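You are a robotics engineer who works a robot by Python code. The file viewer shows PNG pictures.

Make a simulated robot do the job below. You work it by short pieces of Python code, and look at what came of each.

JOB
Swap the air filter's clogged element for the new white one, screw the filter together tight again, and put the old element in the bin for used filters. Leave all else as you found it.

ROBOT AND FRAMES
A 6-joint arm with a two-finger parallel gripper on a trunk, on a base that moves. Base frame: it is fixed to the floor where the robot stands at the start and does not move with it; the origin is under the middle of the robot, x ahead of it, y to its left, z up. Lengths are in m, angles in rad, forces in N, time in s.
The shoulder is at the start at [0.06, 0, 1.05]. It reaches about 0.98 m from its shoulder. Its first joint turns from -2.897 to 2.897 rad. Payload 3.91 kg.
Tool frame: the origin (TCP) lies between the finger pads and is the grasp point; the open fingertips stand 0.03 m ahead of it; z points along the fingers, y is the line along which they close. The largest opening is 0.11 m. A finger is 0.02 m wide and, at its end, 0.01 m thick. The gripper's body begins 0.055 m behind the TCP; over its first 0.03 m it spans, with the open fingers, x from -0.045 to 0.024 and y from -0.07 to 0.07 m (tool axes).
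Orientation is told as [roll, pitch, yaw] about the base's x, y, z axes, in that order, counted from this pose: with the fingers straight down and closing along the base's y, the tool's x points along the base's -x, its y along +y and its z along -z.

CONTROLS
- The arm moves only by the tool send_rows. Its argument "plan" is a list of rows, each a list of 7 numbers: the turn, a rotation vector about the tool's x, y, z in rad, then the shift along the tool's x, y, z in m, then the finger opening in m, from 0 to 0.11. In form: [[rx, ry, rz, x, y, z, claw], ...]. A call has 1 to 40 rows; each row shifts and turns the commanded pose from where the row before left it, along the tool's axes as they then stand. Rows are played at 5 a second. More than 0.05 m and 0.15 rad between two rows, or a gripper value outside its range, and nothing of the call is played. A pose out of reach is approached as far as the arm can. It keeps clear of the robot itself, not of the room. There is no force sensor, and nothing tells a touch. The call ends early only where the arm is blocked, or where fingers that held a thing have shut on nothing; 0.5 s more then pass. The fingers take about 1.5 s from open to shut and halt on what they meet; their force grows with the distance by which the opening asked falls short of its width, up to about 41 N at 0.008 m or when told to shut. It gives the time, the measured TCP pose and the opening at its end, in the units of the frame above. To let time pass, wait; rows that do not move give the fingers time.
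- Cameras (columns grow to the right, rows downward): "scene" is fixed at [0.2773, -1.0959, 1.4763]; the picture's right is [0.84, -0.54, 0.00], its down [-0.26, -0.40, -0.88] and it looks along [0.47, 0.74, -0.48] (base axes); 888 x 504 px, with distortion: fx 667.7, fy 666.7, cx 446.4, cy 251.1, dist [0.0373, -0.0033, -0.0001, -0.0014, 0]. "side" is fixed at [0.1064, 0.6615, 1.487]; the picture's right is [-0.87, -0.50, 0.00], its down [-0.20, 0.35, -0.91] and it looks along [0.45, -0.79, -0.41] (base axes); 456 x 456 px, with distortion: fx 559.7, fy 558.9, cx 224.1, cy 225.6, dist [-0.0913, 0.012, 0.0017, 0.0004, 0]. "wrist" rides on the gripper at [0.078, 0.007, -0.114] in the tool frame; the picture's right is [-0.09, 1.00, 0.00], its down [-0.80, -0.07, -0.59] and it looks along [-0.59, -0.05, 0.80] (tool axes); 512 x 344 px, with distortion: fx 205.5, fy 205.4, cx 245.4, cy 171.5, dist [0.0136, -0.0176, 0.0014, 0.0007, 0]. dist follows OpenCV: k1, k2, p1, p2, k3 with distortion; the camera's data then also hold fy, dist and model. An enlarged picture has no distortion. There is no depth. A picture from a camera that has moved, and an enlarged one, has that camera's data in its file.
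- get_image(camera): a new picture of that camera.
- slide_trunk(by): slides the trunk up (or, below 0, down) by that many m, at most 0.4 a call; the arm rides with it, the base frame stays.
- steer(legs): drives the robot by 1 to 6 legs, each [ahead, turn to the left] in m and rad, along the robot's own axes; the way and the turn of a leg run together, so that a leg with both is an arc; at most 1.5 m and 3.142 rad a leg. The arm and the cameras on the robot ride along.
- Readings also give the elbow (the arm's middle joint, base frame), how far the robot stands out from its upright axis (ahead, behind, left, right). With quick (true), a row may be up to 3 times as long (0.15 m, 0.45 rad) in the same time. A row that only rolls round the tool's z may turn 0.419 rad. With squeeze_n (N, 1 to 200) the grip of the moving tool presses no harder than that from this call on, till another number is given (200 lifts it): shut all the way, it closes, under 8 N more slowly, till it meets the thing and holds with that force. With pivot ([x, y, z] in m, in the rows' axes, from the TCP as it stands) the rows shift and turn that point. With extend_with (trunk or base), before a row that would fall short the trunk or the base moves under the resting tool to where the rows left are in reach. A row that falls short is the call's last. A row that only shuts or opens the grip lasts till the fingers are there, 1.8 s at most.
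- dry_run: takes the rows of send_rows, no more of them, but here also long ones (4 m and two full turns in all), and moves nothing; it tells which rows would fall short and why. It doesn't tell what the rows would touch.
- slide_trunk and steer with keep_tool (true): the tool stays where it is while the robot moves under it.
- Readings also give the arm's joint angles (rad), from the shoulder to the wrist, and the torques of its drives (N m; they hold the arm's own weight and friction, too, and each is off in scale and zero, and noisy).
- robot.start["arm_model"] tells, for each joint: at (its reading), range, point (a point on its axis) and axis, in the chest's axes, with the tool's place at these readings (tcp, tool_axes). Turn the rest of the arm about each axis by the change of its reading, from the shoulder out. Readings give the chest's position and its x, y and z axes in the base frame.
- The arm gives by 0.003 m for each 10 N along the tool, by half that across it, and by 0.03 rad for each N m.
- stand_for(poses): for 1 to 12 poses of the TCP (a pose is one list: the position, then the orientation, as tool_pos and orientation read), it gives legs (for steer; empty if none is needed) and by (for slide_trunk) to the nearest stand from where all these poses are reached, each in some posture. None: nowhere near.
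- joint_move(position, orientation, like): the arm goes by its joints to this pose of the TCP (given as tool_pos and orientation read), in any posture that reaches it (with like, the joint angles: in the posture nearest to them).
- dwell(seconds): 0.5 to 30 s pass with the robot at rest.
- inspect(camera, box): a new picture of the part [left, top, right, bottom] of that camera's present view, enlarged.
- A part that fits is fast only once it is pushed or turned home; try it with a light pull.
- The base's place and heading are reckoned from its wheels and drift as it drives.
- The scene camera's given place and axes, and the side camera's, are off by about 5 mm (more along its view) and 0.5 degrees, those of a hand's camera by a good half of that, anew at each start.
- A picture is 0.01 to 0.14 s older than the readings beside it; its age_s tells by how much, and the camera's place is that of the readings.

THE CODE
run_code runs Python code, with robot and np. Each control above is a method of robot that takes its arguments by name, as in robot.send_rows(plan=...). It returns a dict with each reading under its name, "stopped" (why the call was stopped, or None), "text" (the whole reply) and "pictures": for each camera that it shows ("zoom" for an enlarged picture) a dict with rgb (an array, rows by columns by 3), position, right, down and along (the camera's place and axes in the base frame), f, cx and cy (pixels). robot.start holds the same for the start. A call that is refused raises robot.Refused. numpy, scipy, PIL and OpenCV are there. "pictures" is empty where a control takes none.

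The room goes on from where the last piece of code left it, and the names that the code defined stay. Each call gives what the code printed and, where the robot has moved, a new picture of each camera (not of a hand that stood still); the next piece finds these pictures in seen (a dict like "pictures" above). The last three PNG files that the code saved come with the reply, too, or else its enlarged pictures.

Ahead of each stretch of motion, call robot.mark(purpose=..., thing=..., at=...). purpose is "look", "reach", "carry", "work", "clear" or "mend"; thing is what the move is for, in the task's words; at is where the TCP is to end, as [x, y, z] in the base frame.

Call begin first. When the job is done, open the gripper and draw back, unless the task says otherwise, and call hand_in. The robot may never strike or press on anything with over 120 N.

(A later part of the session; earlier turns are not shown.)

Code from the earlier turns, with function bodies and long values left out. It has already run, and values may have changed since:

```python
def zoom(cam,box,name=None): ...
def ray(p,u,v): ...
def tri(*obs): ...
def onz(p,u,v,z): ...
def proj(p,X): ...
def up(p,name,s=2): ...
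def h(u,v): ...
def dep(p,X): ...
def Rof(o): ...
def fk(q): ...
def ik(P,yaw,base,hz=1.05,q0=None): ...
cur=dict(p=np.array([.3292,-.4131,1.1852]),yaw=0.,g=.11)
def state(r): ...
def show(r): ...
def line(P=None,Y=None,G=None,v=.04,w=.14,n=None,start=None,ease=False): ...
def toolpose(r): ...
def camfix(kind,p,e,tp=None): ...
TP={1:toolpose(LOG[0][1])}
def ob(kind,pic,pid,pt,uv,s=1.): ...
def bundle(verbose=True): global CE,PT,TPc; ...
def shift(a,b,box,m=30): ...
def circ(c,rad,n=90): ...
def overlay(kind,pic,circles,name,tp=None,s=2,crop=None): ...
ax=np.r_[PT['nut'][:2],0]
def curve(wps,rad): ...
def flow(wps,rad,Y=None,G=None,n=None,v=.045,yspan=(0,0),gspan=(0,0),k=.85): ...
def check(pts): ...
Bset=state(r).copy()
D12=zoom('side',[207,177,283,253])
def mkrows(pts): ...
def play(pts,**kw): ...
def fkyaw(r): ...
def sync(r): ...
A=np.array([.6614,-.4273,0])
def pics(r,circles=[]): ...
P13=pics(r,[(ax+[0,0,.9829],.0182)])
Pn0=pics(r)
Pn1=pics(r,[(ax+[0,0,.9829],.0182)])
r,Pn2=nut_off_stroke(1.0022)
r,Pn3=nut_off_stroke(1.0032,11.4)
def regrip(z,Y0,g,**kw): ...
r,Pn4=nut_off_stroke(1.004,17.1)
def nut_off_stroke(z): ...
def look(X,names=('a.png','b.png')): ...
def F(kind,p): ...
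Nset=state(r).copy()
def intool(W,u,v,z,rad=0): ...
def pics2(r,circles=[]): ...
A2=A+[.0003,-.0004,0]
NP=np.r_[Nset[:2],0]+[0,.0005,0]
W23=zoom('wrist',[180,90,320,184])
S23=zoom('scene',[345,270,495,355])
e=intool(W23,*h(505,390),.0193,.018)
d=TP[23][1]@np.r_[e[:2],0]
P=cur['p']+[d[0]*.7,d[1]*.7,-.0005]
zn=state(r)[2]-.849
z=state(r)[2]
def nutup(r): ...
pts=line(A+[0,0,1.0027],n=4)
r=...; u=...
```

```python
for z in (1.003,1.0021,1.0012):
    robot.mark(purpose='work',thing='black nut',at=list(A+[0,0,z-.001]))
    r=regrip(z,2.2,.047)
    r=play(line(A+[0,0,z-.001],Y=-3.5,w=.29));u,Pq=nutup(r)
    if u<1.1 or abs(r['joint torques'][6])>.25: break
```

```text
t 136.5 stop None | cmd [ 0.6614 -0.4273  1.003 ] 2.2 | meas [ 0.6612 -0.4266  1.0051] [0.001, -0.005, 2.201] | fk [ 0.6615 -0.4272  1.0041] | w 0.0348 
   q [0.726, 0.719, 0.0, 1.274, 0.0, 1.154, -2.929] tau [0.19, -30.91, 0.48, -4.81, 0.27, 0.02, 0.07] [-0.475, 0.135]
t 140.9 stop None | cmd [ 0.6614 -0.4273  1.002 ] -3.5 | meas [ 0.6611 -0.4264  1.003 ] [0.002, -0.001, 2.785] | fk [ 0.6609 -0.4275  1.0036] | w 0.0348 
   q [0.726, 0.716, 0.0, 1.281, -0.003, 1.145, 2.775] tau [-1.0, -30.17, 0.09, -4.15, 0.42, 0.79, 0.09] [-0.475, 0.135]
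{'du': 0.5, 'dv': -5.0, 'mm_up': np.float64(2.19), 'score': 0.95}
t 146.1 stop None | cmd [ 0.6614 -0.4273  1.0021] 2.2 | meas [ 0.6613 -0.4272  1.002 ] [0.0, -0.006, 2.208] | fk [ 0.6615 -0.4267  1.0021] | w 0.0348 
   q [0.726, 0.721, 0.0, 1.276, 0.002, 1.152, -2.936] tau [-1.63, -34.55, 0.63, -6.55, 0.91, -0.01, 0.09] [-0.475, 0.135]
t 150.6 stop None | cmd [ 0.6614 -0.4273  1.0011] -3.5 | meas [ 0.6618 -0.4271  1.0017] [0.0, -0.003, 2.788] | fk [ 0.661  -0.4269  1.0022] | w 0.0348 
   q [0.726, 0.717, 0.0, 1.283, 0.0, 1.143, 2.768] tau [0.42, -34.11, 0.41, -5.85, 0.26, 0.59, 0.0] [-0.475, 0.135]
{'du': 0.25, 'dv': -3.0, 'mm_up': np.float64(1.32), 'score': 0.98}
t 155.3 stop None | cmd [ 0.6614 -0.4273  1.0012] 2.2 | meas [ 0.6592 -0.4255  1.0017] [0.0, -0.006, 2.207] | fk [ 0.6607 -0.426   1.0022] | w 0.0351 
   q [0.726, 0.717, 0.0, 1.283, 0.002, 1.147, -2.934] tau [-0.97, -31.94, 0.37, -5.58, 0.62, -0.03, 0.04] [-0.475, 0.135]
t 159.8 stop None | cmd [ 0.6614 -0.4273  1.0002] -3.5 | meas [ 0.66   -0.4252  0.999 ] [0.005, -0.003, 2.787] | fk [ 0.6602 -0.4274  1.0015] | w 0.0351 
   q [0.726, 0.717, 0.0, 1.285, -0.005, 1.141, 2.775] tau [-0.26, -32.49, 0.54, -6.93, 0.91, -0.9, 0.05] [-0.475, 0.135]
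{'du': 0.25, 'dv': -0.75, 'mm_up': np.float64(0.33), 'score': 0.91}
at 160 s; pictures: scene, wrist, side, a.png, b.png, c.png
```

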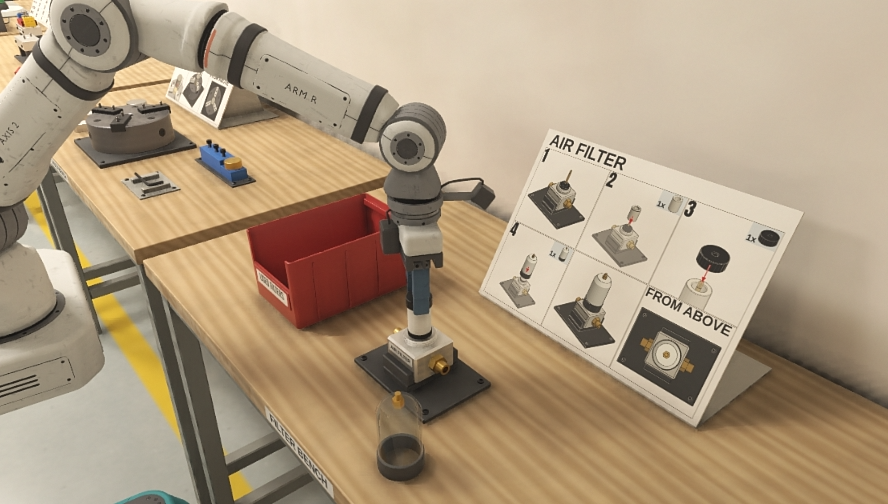

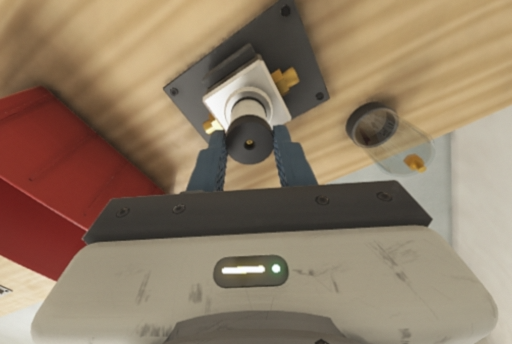

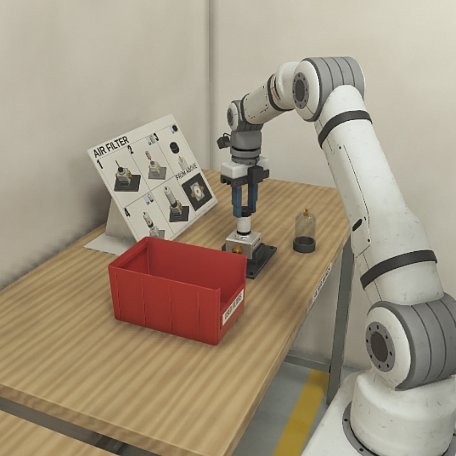

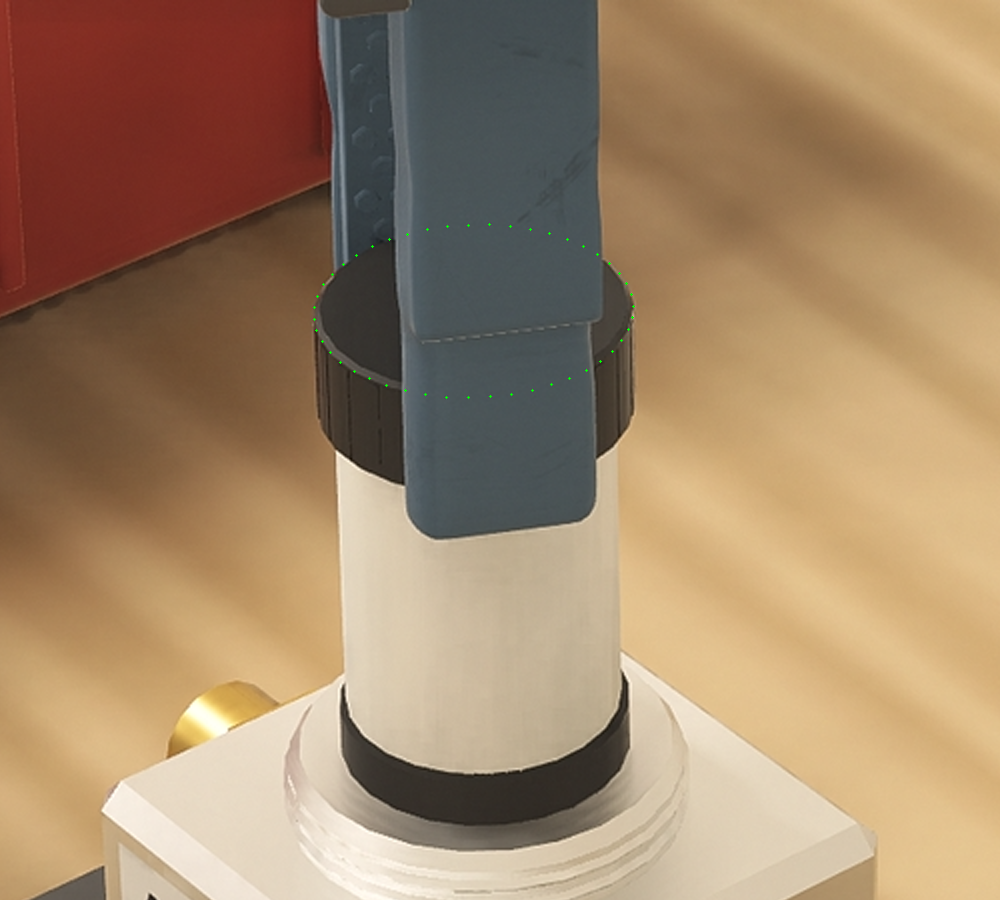

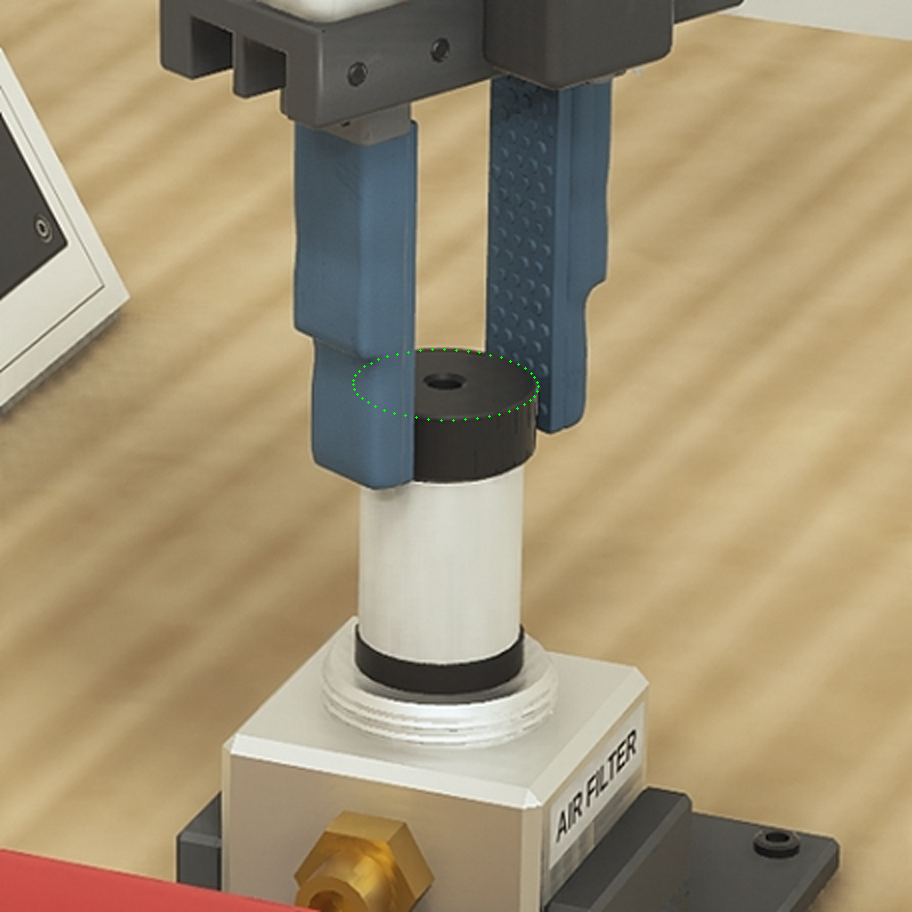

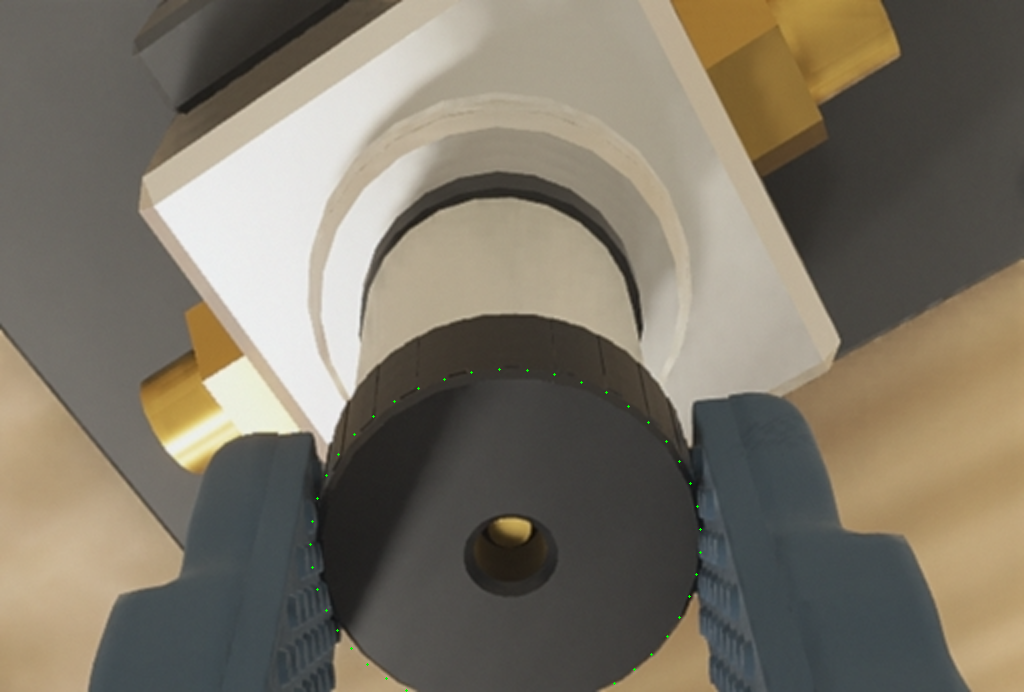

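```python
cur['p']+=[-.001,.0005,.0007]
robot.mark(purpose='work',thing='black nut',at=list(A+[0,0,1.0]))
r=regrip(1.0003,2.2,.047);u,Pr=nutup(r)
r=play(line(A+[0,0,1.0],Y=.45,w=.25))
for i in range(12):
    if r['joint torques'][6]>.3: break
    r=play(line(Y=cur['yaw']-.12,n=1))
u,Pq=nutup(r)
```

```text
t 164.1 stop None | cmd [ 0.6614 -0.4273  1.0003] 2.2 | meas [ 0.6599 -0.4262  1.0015] [0.003, -0.002, 2.212] | fk [ 0.6623 -0.4267  1.0023] | w 0.035 
   q [0.724, 0.719, 0.0, 1.279, -0.002, 1.145, -2.934] tau [-2.26, -29.44, 0.1, -5.74, 1.35, -0.1, -0.05] [-0.475, 0.135]
{'du': 0.0, 'dv': -1.0, 'mm_up': np.float64(0.44), 'score': 0.94}
t 165.9 stop None | cmd [ 0.6614 -0.4273  1.    ] 0.45 | meas [ 0.6607 -0.4263  1.0017] [0.001, -0.002, 0.459] | fk [ 0.6622 -0.4272  1.0014] | w 0.035 
   q [0.726, 0.721, 0.0, 1.278, 0.003, 1.145, -1.187] tau [-0.02, -30.26, 0.43, -5.67, 0.14, -0.25, 0.14] [-0.475, 0.135]
t 166.5 stop None | cmd [ 0.6614 -0.4273  1.    ] 0.33 | meas [ 0.6607 -0.4263  1.0017] [0.0, -0.002, 0.344] | fk [ 0.6622 -0.4273  1.0014] | w 0.035 
   q [0.726, 0.721, 0.0, 1.278, 0.003, 1.145, -1.07] tau [-0.11, -30.34, 0.29, -5.91, 0.19, -0.39, 0.14] [-0.475, 0.135]
t 167.4 stop None | cmd [ 0.6614 -0.4273  1.    ] 0.21 | meas [ 0.6607 -0.4264  1.0017] [0.002, -0.002, 0.216] | fk [ 0.6614 -0.4283  1.0011] | w 0.035 
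   q [0.728, 0.721, 0.0, 1.279, 0.003, 1.143, -0.944] tau [0.31, -30.69, 0.21, -4.71, 0.2, 0.07, -0.01] [-0.475, 0.135]
t 168.0 stop None | cmd [ 0.6614 -0.4273  1.    ] 0.09 | meas [ 0.6607 -0.4265  1.0017] [0.002, 0.0, 0.101] | fk [ 0.6616 -0.4285  1.0014] | w 0.035 
   q [0.728, 0.721, 0.0, 1.278, 0.003, 1.143, -0.829] tau [1.33, -28.34, 0.26, -5.08, -0.58, 0.17, 0.11] [-0.475, 0.135]
t 168.5 stop None | cmd [ 0.6614 -0.4273  1.    ] -0.03 | meas [ 0.6607 -0.4266  1.0017] [0.003, -0.003, -0.024] | fk [ 0.6616 -0.4285  1.0014] | w 0.035 
   q [0.728, 0.721, 0.0, 1.278, 0.003, 1.143, -0.705] tau [1.53, -28.71, 0.09, -4.57, -0.04, -0.07, 0.08] [-0.475, 0.135]
t 169.0 stop None | cmd [ 0.6614 -0.4273  1.    ] -0.15 | meas [ 0.6607 -0.4266  1.0016] [0.002, -0.003, -0.134] | fk [ 0.6617 -0.4286  1.0011] | w 0.035 
   q [0.728, 0.721, 0.0, 1.279, 0.003, 1.141, -0.593] tau [0.05, -28.37, 0.77, -4.89, -0.05, 0.33, 0.21] [-0.475, 0.135]
t 169.5 stop None | cmd [ 0.6614 -0.4273  1.    ] -0.27 | meas [ 0.6606 -0.4267  1.0016] [0.004, -0.002, -0.257] | fk [ 0.6617 -0.4286  1.0011] | w 0.035 
   q [0.728, 0.721, 0.0, 1.279, 0.003, 1.141, -0.471] tau [0.35, -28.32, 0.26, -4.35, 0.47, 0.17, 0.3] [-0.475, 0.135]
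t 170.0 stop None | cmd [ 0.6614 -0.4273  1.    ] -0.39 | meas [ 0.6606 -0.4267  1.0016] [0.001, -0.004, -0.368] | fk [ 0.6618 -0.4287  1.0011] | w 0.035 
   q [0.728, 0.721, 0.0, 1.279, 0.003, 1.14, -0.36] tau [0.5, -27.66, 0.24, -4.63, 0.52, 0.49, 0.42] [-0.475, 0.135]
{'du': 0.0, 'dv': 0.0, 'mm_up': np.float64(-0.0), 'score': 0.99}
at 170 s; pictures: scene, wrist, side, a.png, b.png, c.png
```

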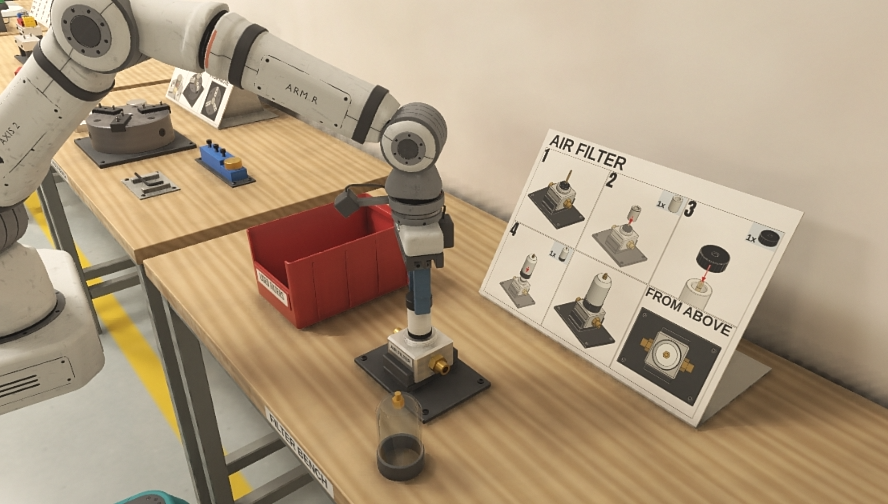

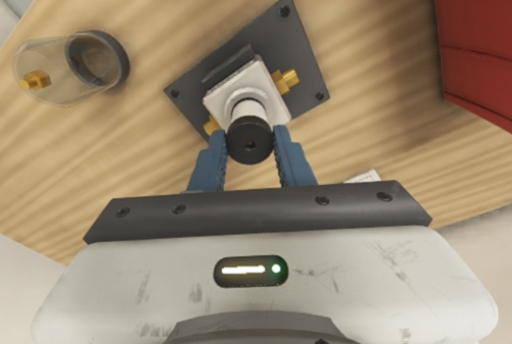

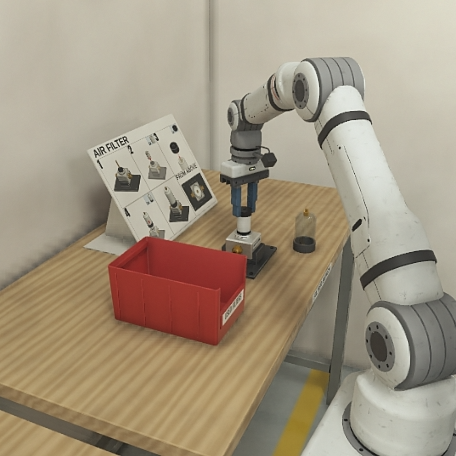

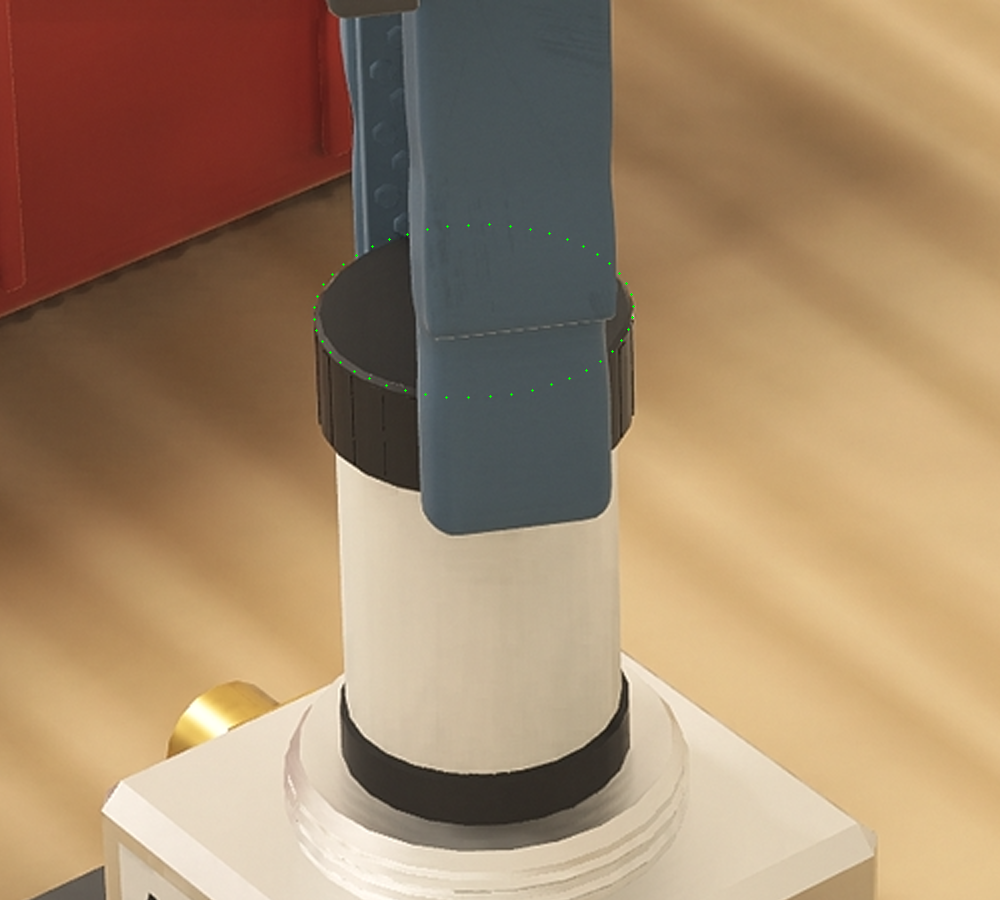

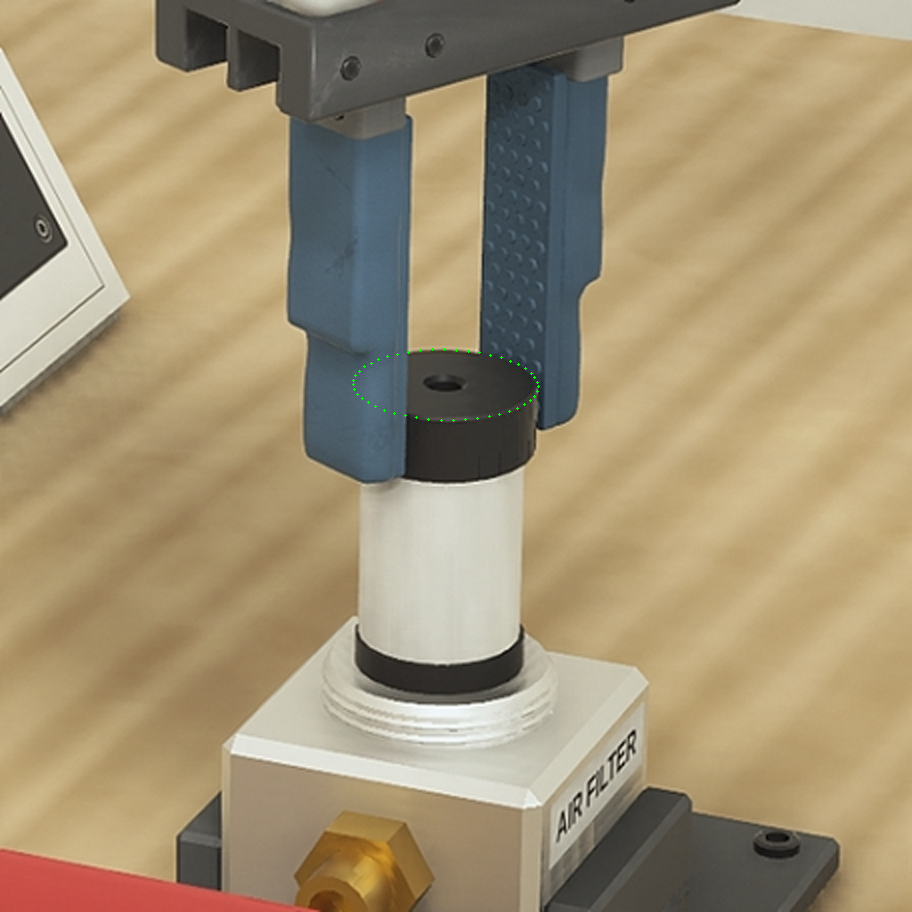

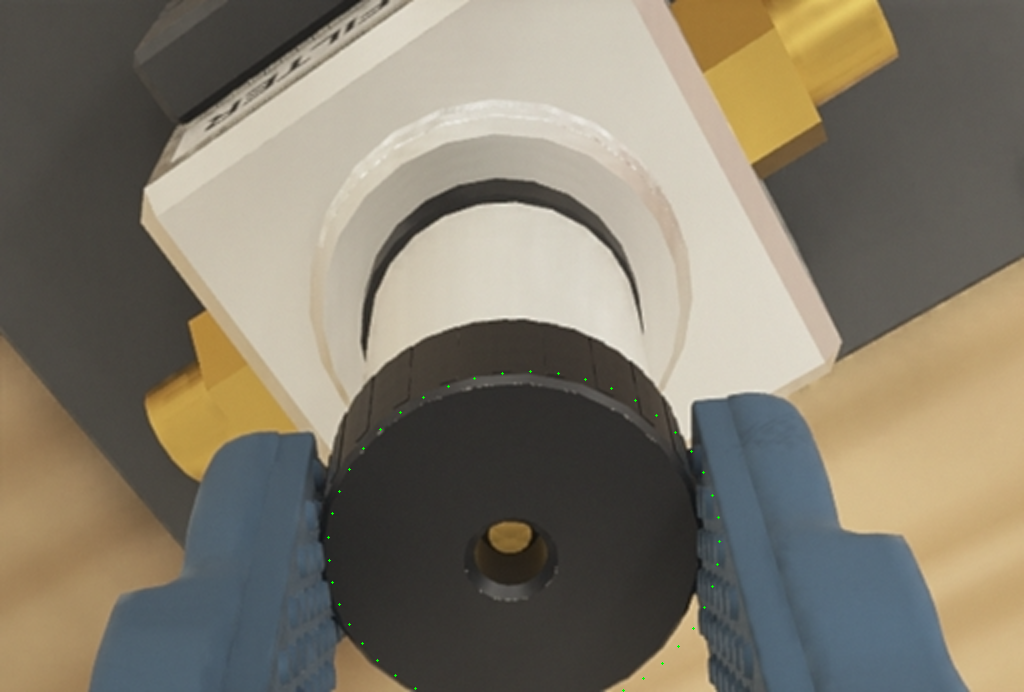

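```python
for i in range(2):
    r=play(line(Y=cur['yaw']-.12,n=1))
    if r['joint torques'][6]>.62: break
u,Pq2=nutup(r)
```

```text
t 170.5 stop None | cmd [ 0.6614 -0.4273  1.    ] -0.51 | meas [ 0.6609 -0.4268  1.0016] [-0.001, -0.003, -0.489] | fk [ 0.6622 -0.4281  1.0016] | w 0.035 
   q [0.726, 0.719, 0.0, 1.281, 0.0, 1.138, -0.236] tau [-0.8, -28.17, 0.19, -3.7, 1.04, 0.37, 0.5] [-0.475, 0.135]
t 171.0 stop None | cmd [ 0.6614 -0.4273  1.    ] -0.63 | meas [ 0.6622 -0.4279  1.0017] [-0.004, 0.005, -0.604] | fk [ 0.663  -0.4278  1.0006] | w 0.0353 
   q [0.724, 0.726, 0.0, 1.271, -0.003, 1.15, -0.119] tau [-0.58, -28.4, 0.51, -4.87, 1.04, 0.05, 0.63] [-0.475, 0.135]
{'du': 0.25, 'dv': 0.0, 'mm_up': np.float64(-0.0), 'score': 0.98}
at 171 s; pictures: scene, wrist, side, a.png, b.png, c.png
```

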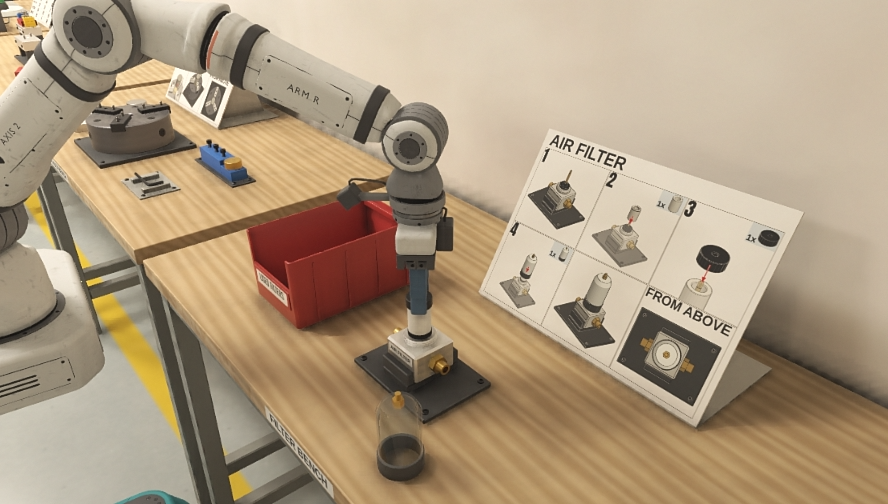

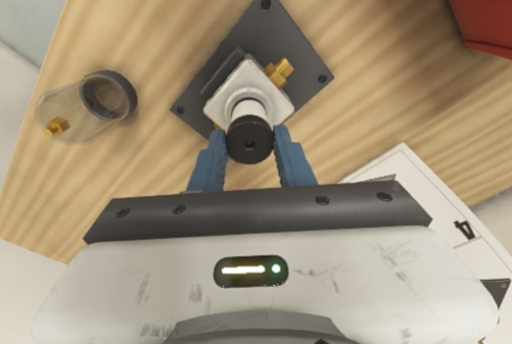

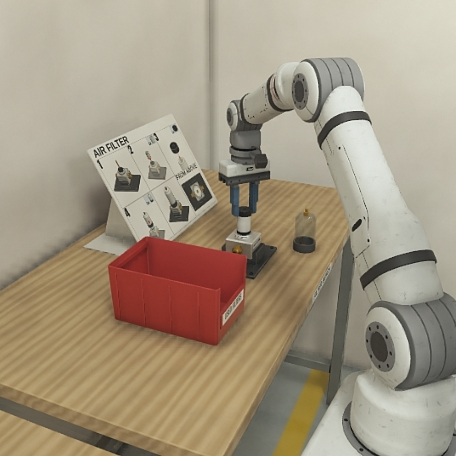

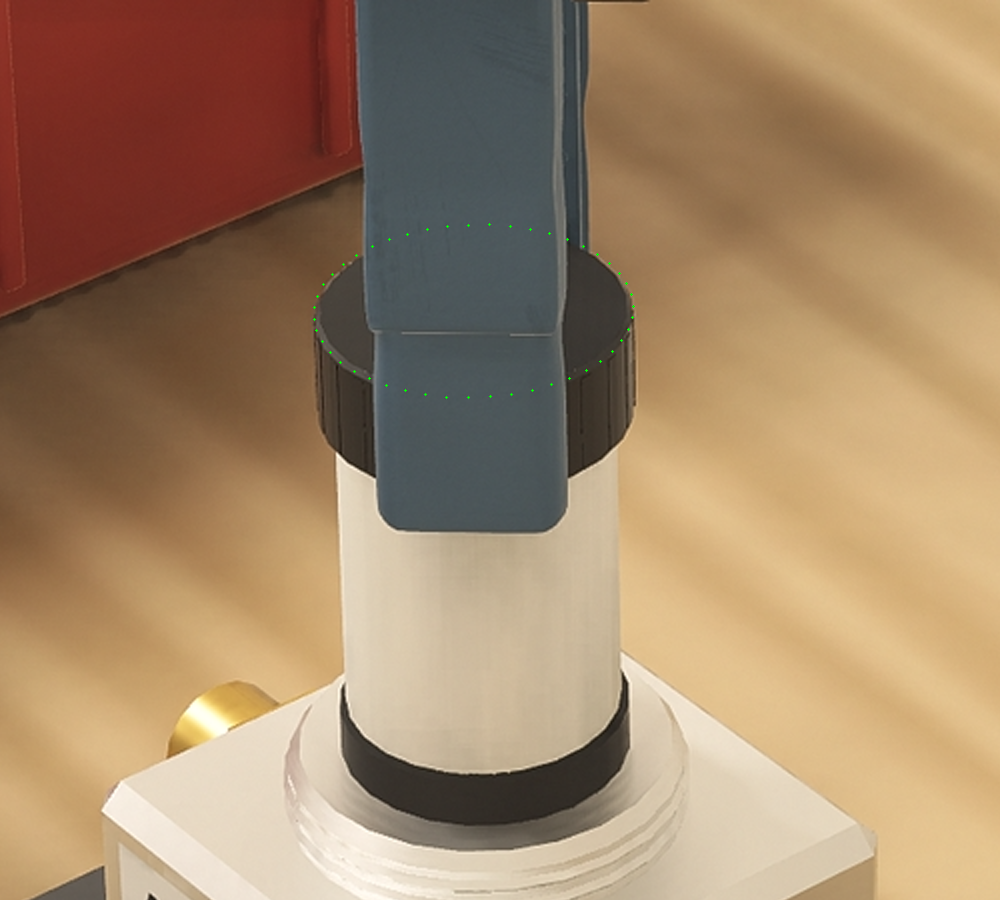

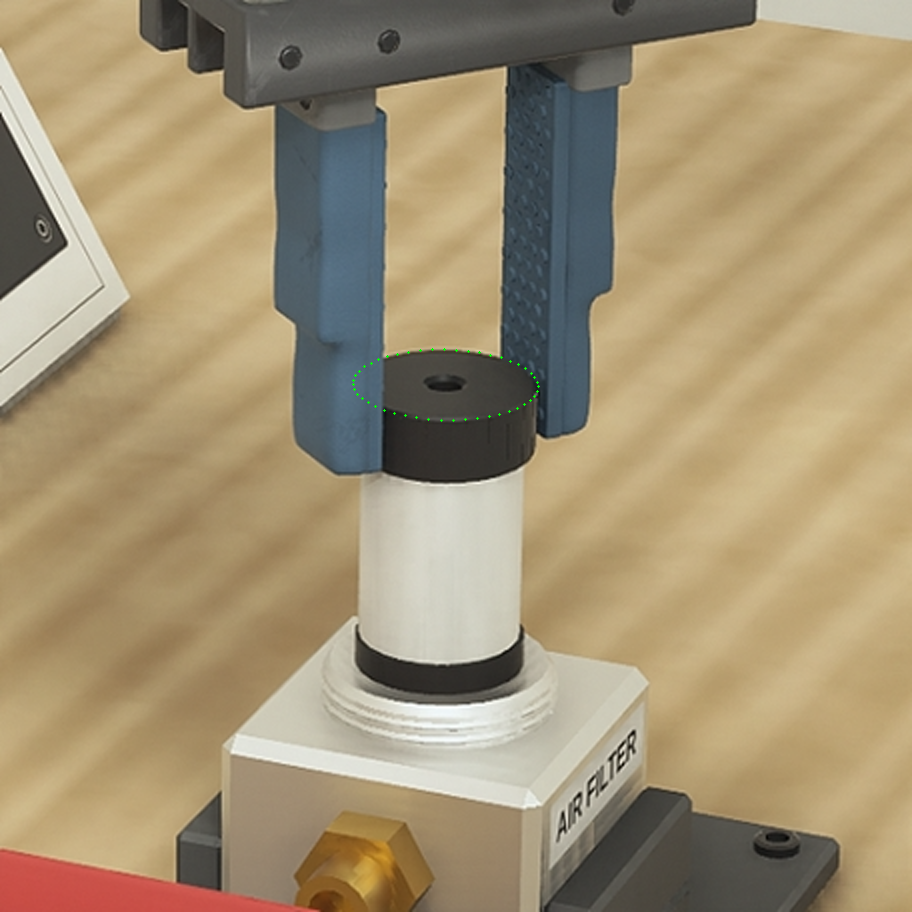

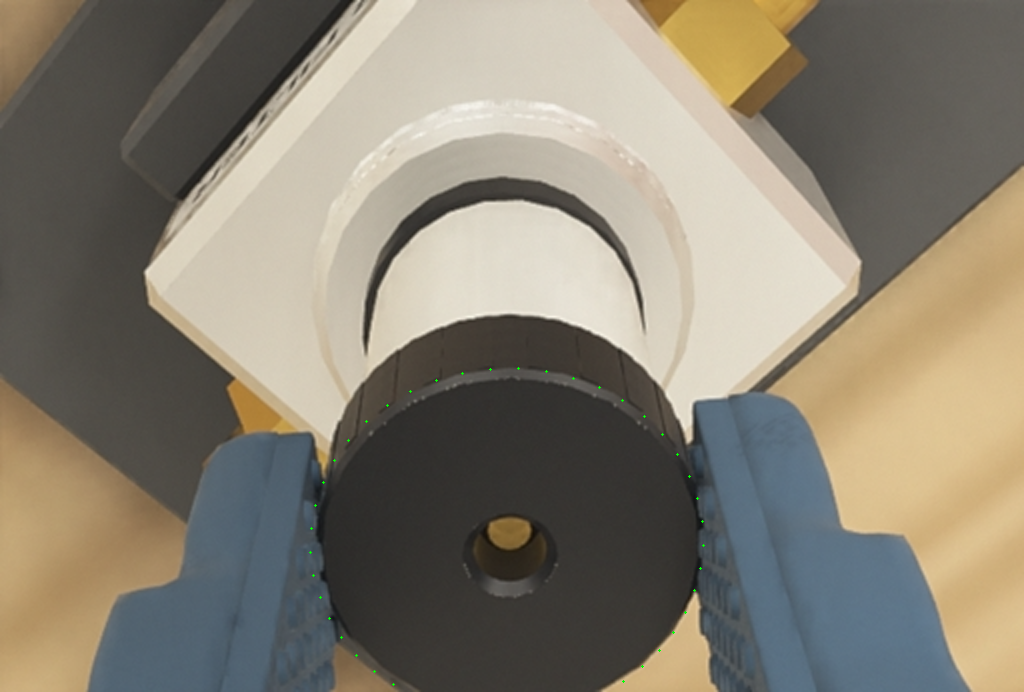

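```python
from scipy import ndimage as ndi
def gray(p): return ndi.gaussian_filter(p['rgb'].astype(float).mean(2),.8)
def edge(p,cols,r0,r1):
    g=gray(p);out=[]
    for c in cols:
        d=np.abs(np.diff(g[r0:r1,c]));i=d.argmax();lo=max(0,i-2);w=d[lo:i+3]**2;out.append(r0+lo+.5+(w*np.arange(len(w))).sum()/w.sum())
    return np.mean(out)
cols=range(210,236)
for n,p in [('orig12',D12),('orig13',P13[1]),('orig grip',Pn0[1]),('5.7',Pn1[1]),('11.4',Pn2[1]),('17.1',Pn3[1]),('22.8',Pn4[1]),('yaw2.2',Pr[1]),('yaw-.37',Pq[1]),('now',Pq2[1]),('now',zoom('side',[207,177,283,253]))]:
    print(n,round(edge(p,cols,160,181),3))
```

```text
orig12 174.694
orig13 174.702
orig grip 174.688
5.7 172.6
11.4 170.523
17.1 168.28
22.8 166.174
yaw2.2 173.851
yaw-.37 174.728
now 174.756
now 174.755
at 171 s; pictures: 260_zoom.png
```

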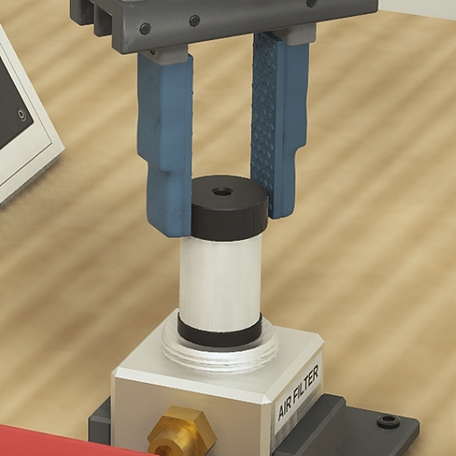

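```python
robot.mark(purpose='clear',thing='black nut',at=list(A+[0,0,1.03]))
r=play(line(G=.056))
B=np.r_[Bset[:2],0]
robot.mark(purpose='reach',thing='filter bowl',at=list(B+[0,0,.915]))
pts=flow([A+[0,0,1.04],B+[0,0,1.04],B+[0,0,.915]],[(.022,.035),(.06,.045)],Y=.8,G=.08,n=13,yspan=(1,1),gspan=(0,7))
r=play(check(pts));TP[25]=toolpose(r)
L25=look(B+[0,0,.89]);W25=zoom('wrist',[160,70,350,198]);overlay('wrist',W25,[(B+[0,0,.849],.0285),(B+[0,0,.871],.0285)],'c.png',tp=TP[25])
D25=zoom('side',[207,177,283,253]);print(edge(D25,cols,160,181));up(D25,'a.png')
```

```text
t 171.7 stop None | cmd [ 0.6614 -0.4273  1.    ] -0.63 | meas [ 0.6636 -0.4264  1.    ] [-0.005, 0.007, -0.621] | fk [ 0.6631 -0.4279  1.0003] | w 0.056 
   q [0.724, 0.726, 0.0, 1.272, -0.003, 1.148, -0.099] tau [0.04, -31.22, 0.52, -5.33, -0.01, 0.09, 0.02] [-0.475, 0.135]
t 174.8 stop None | cmd [ 0.5546 -0.5596  0.915 ] 0.8 | meas [ 0.5545 -0.5607  0.9158] [0.002, 0.001, 0.808] | fk [ 0.5557 -0.5618  0.9161] | w 0.0804 
   q [0.981, 0.895, 0.0, 1.192, -0.002, 1.056, -1.789] tau [0.41, -33.65, 0.34, -4.87, -0.02, 0.12, 0.14] [-0.475, 0.135]
174.76019180976905
at 175 s; pictures: scene, wrist, side, b.png, c.png, a.png
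```

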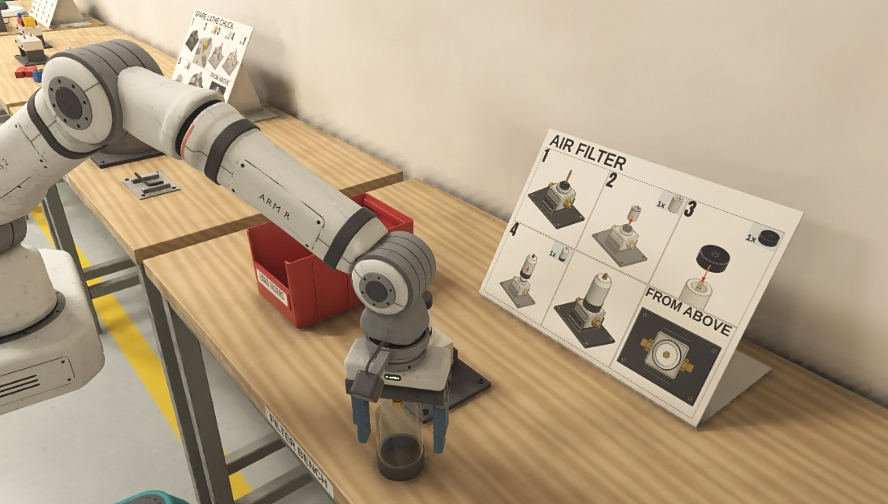

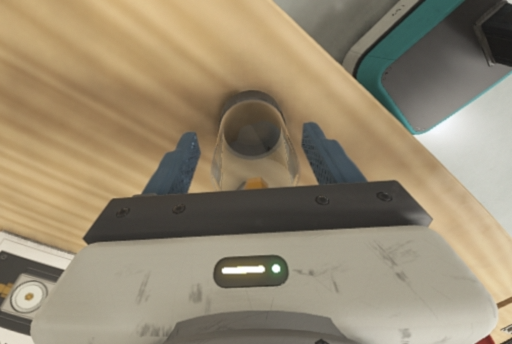

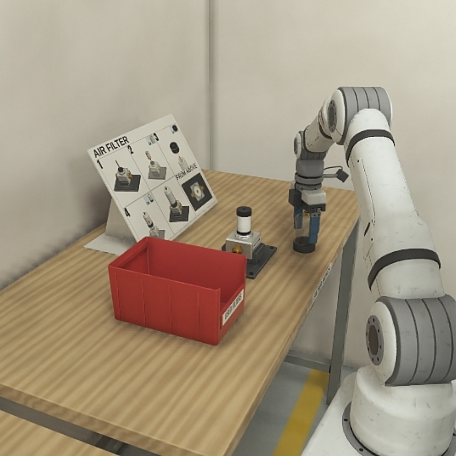

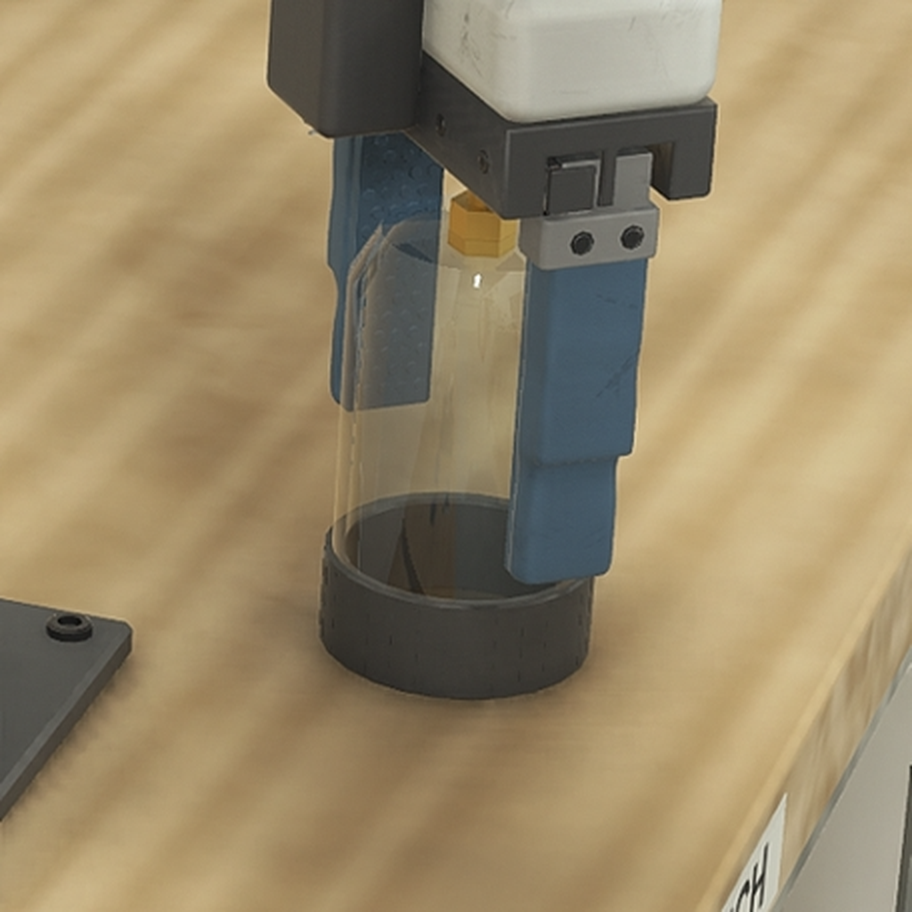

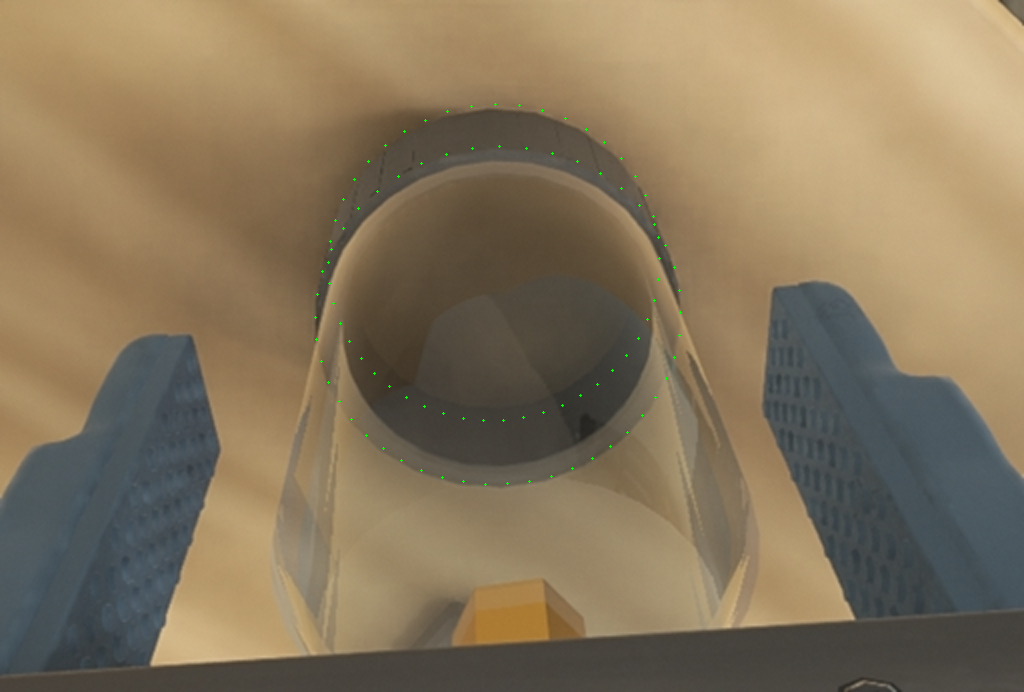

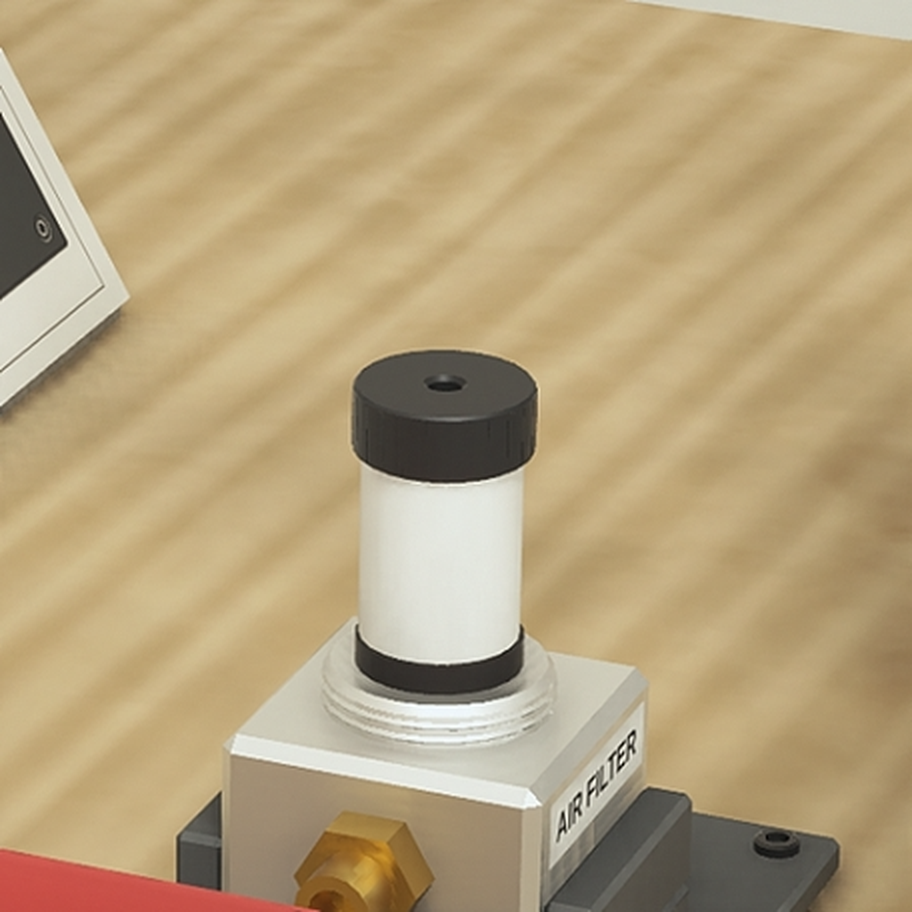

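```python
cur['p']+=[.001,-.0016,.0008];cur['yaw']+=.007
r=play([(B+[0,0,.915],.8,.066),(B+[0,0,.915],.8,0.)]);zb=state(r)[2]-.849;print(zb)
robot.mark(purpose='carry',thing='filter bowl',at=list(A+[0,0,.9205+zb]))
pts=flow([B+[0,0,1.08],A+[0,0,1.08],A+[0,0,.99+zb]],[(.11,.07),(.04,.018)],Y=2.2,n=14,yspan=(1,1))
r=play(check(pts));TP[26]=toolpose(r)
z=state(r)[2];P26=pics2(r,[(ax+[0,0,z-zb+.001],.0283),(ax+[0,0,z-zb+.022],.0283),(ax+[0,0,z-zb+.096],.007)])
```

```text
t 176.0 stop None | cmd [ 0.5546 -0.5596  0.915 ] 0.8 | meas [ 0.5546 -0.5592  0.9144] [0.003, 0.001, 0.801] | fk [ 0.5546 -0.5602  0.9151] | w 0.0538 
   q [0.981, 0.892, 0.0, 1.201, -0.002, 1.052, -1.778] tau [0.17, -33.2, 0.32, -5.02, 0.06, 0.05, -0.02] [-0.475, 0.135]
0.0660883420607834
t 179.3 stop None | cmd [ 0.6614 -0.4273  1.0561] 2.2 | meas [ 0.6631 -0.4273  1.0545] [-0.006, -0.005, 2.202] | fk [ 0.6631 -0.4274  1.0549] | w 0.0538 
   q [0.726, 0.682, 0.0, 1.199, 0.005, 1.262, -2.929] tau [0.55, -30.13, 0.69, -5.87, 0.03, 0.1, -0.04] [-0.475, 0.135]
at 179 s; pictures: scene, wrist, side, a.png, b.png, c.png
```

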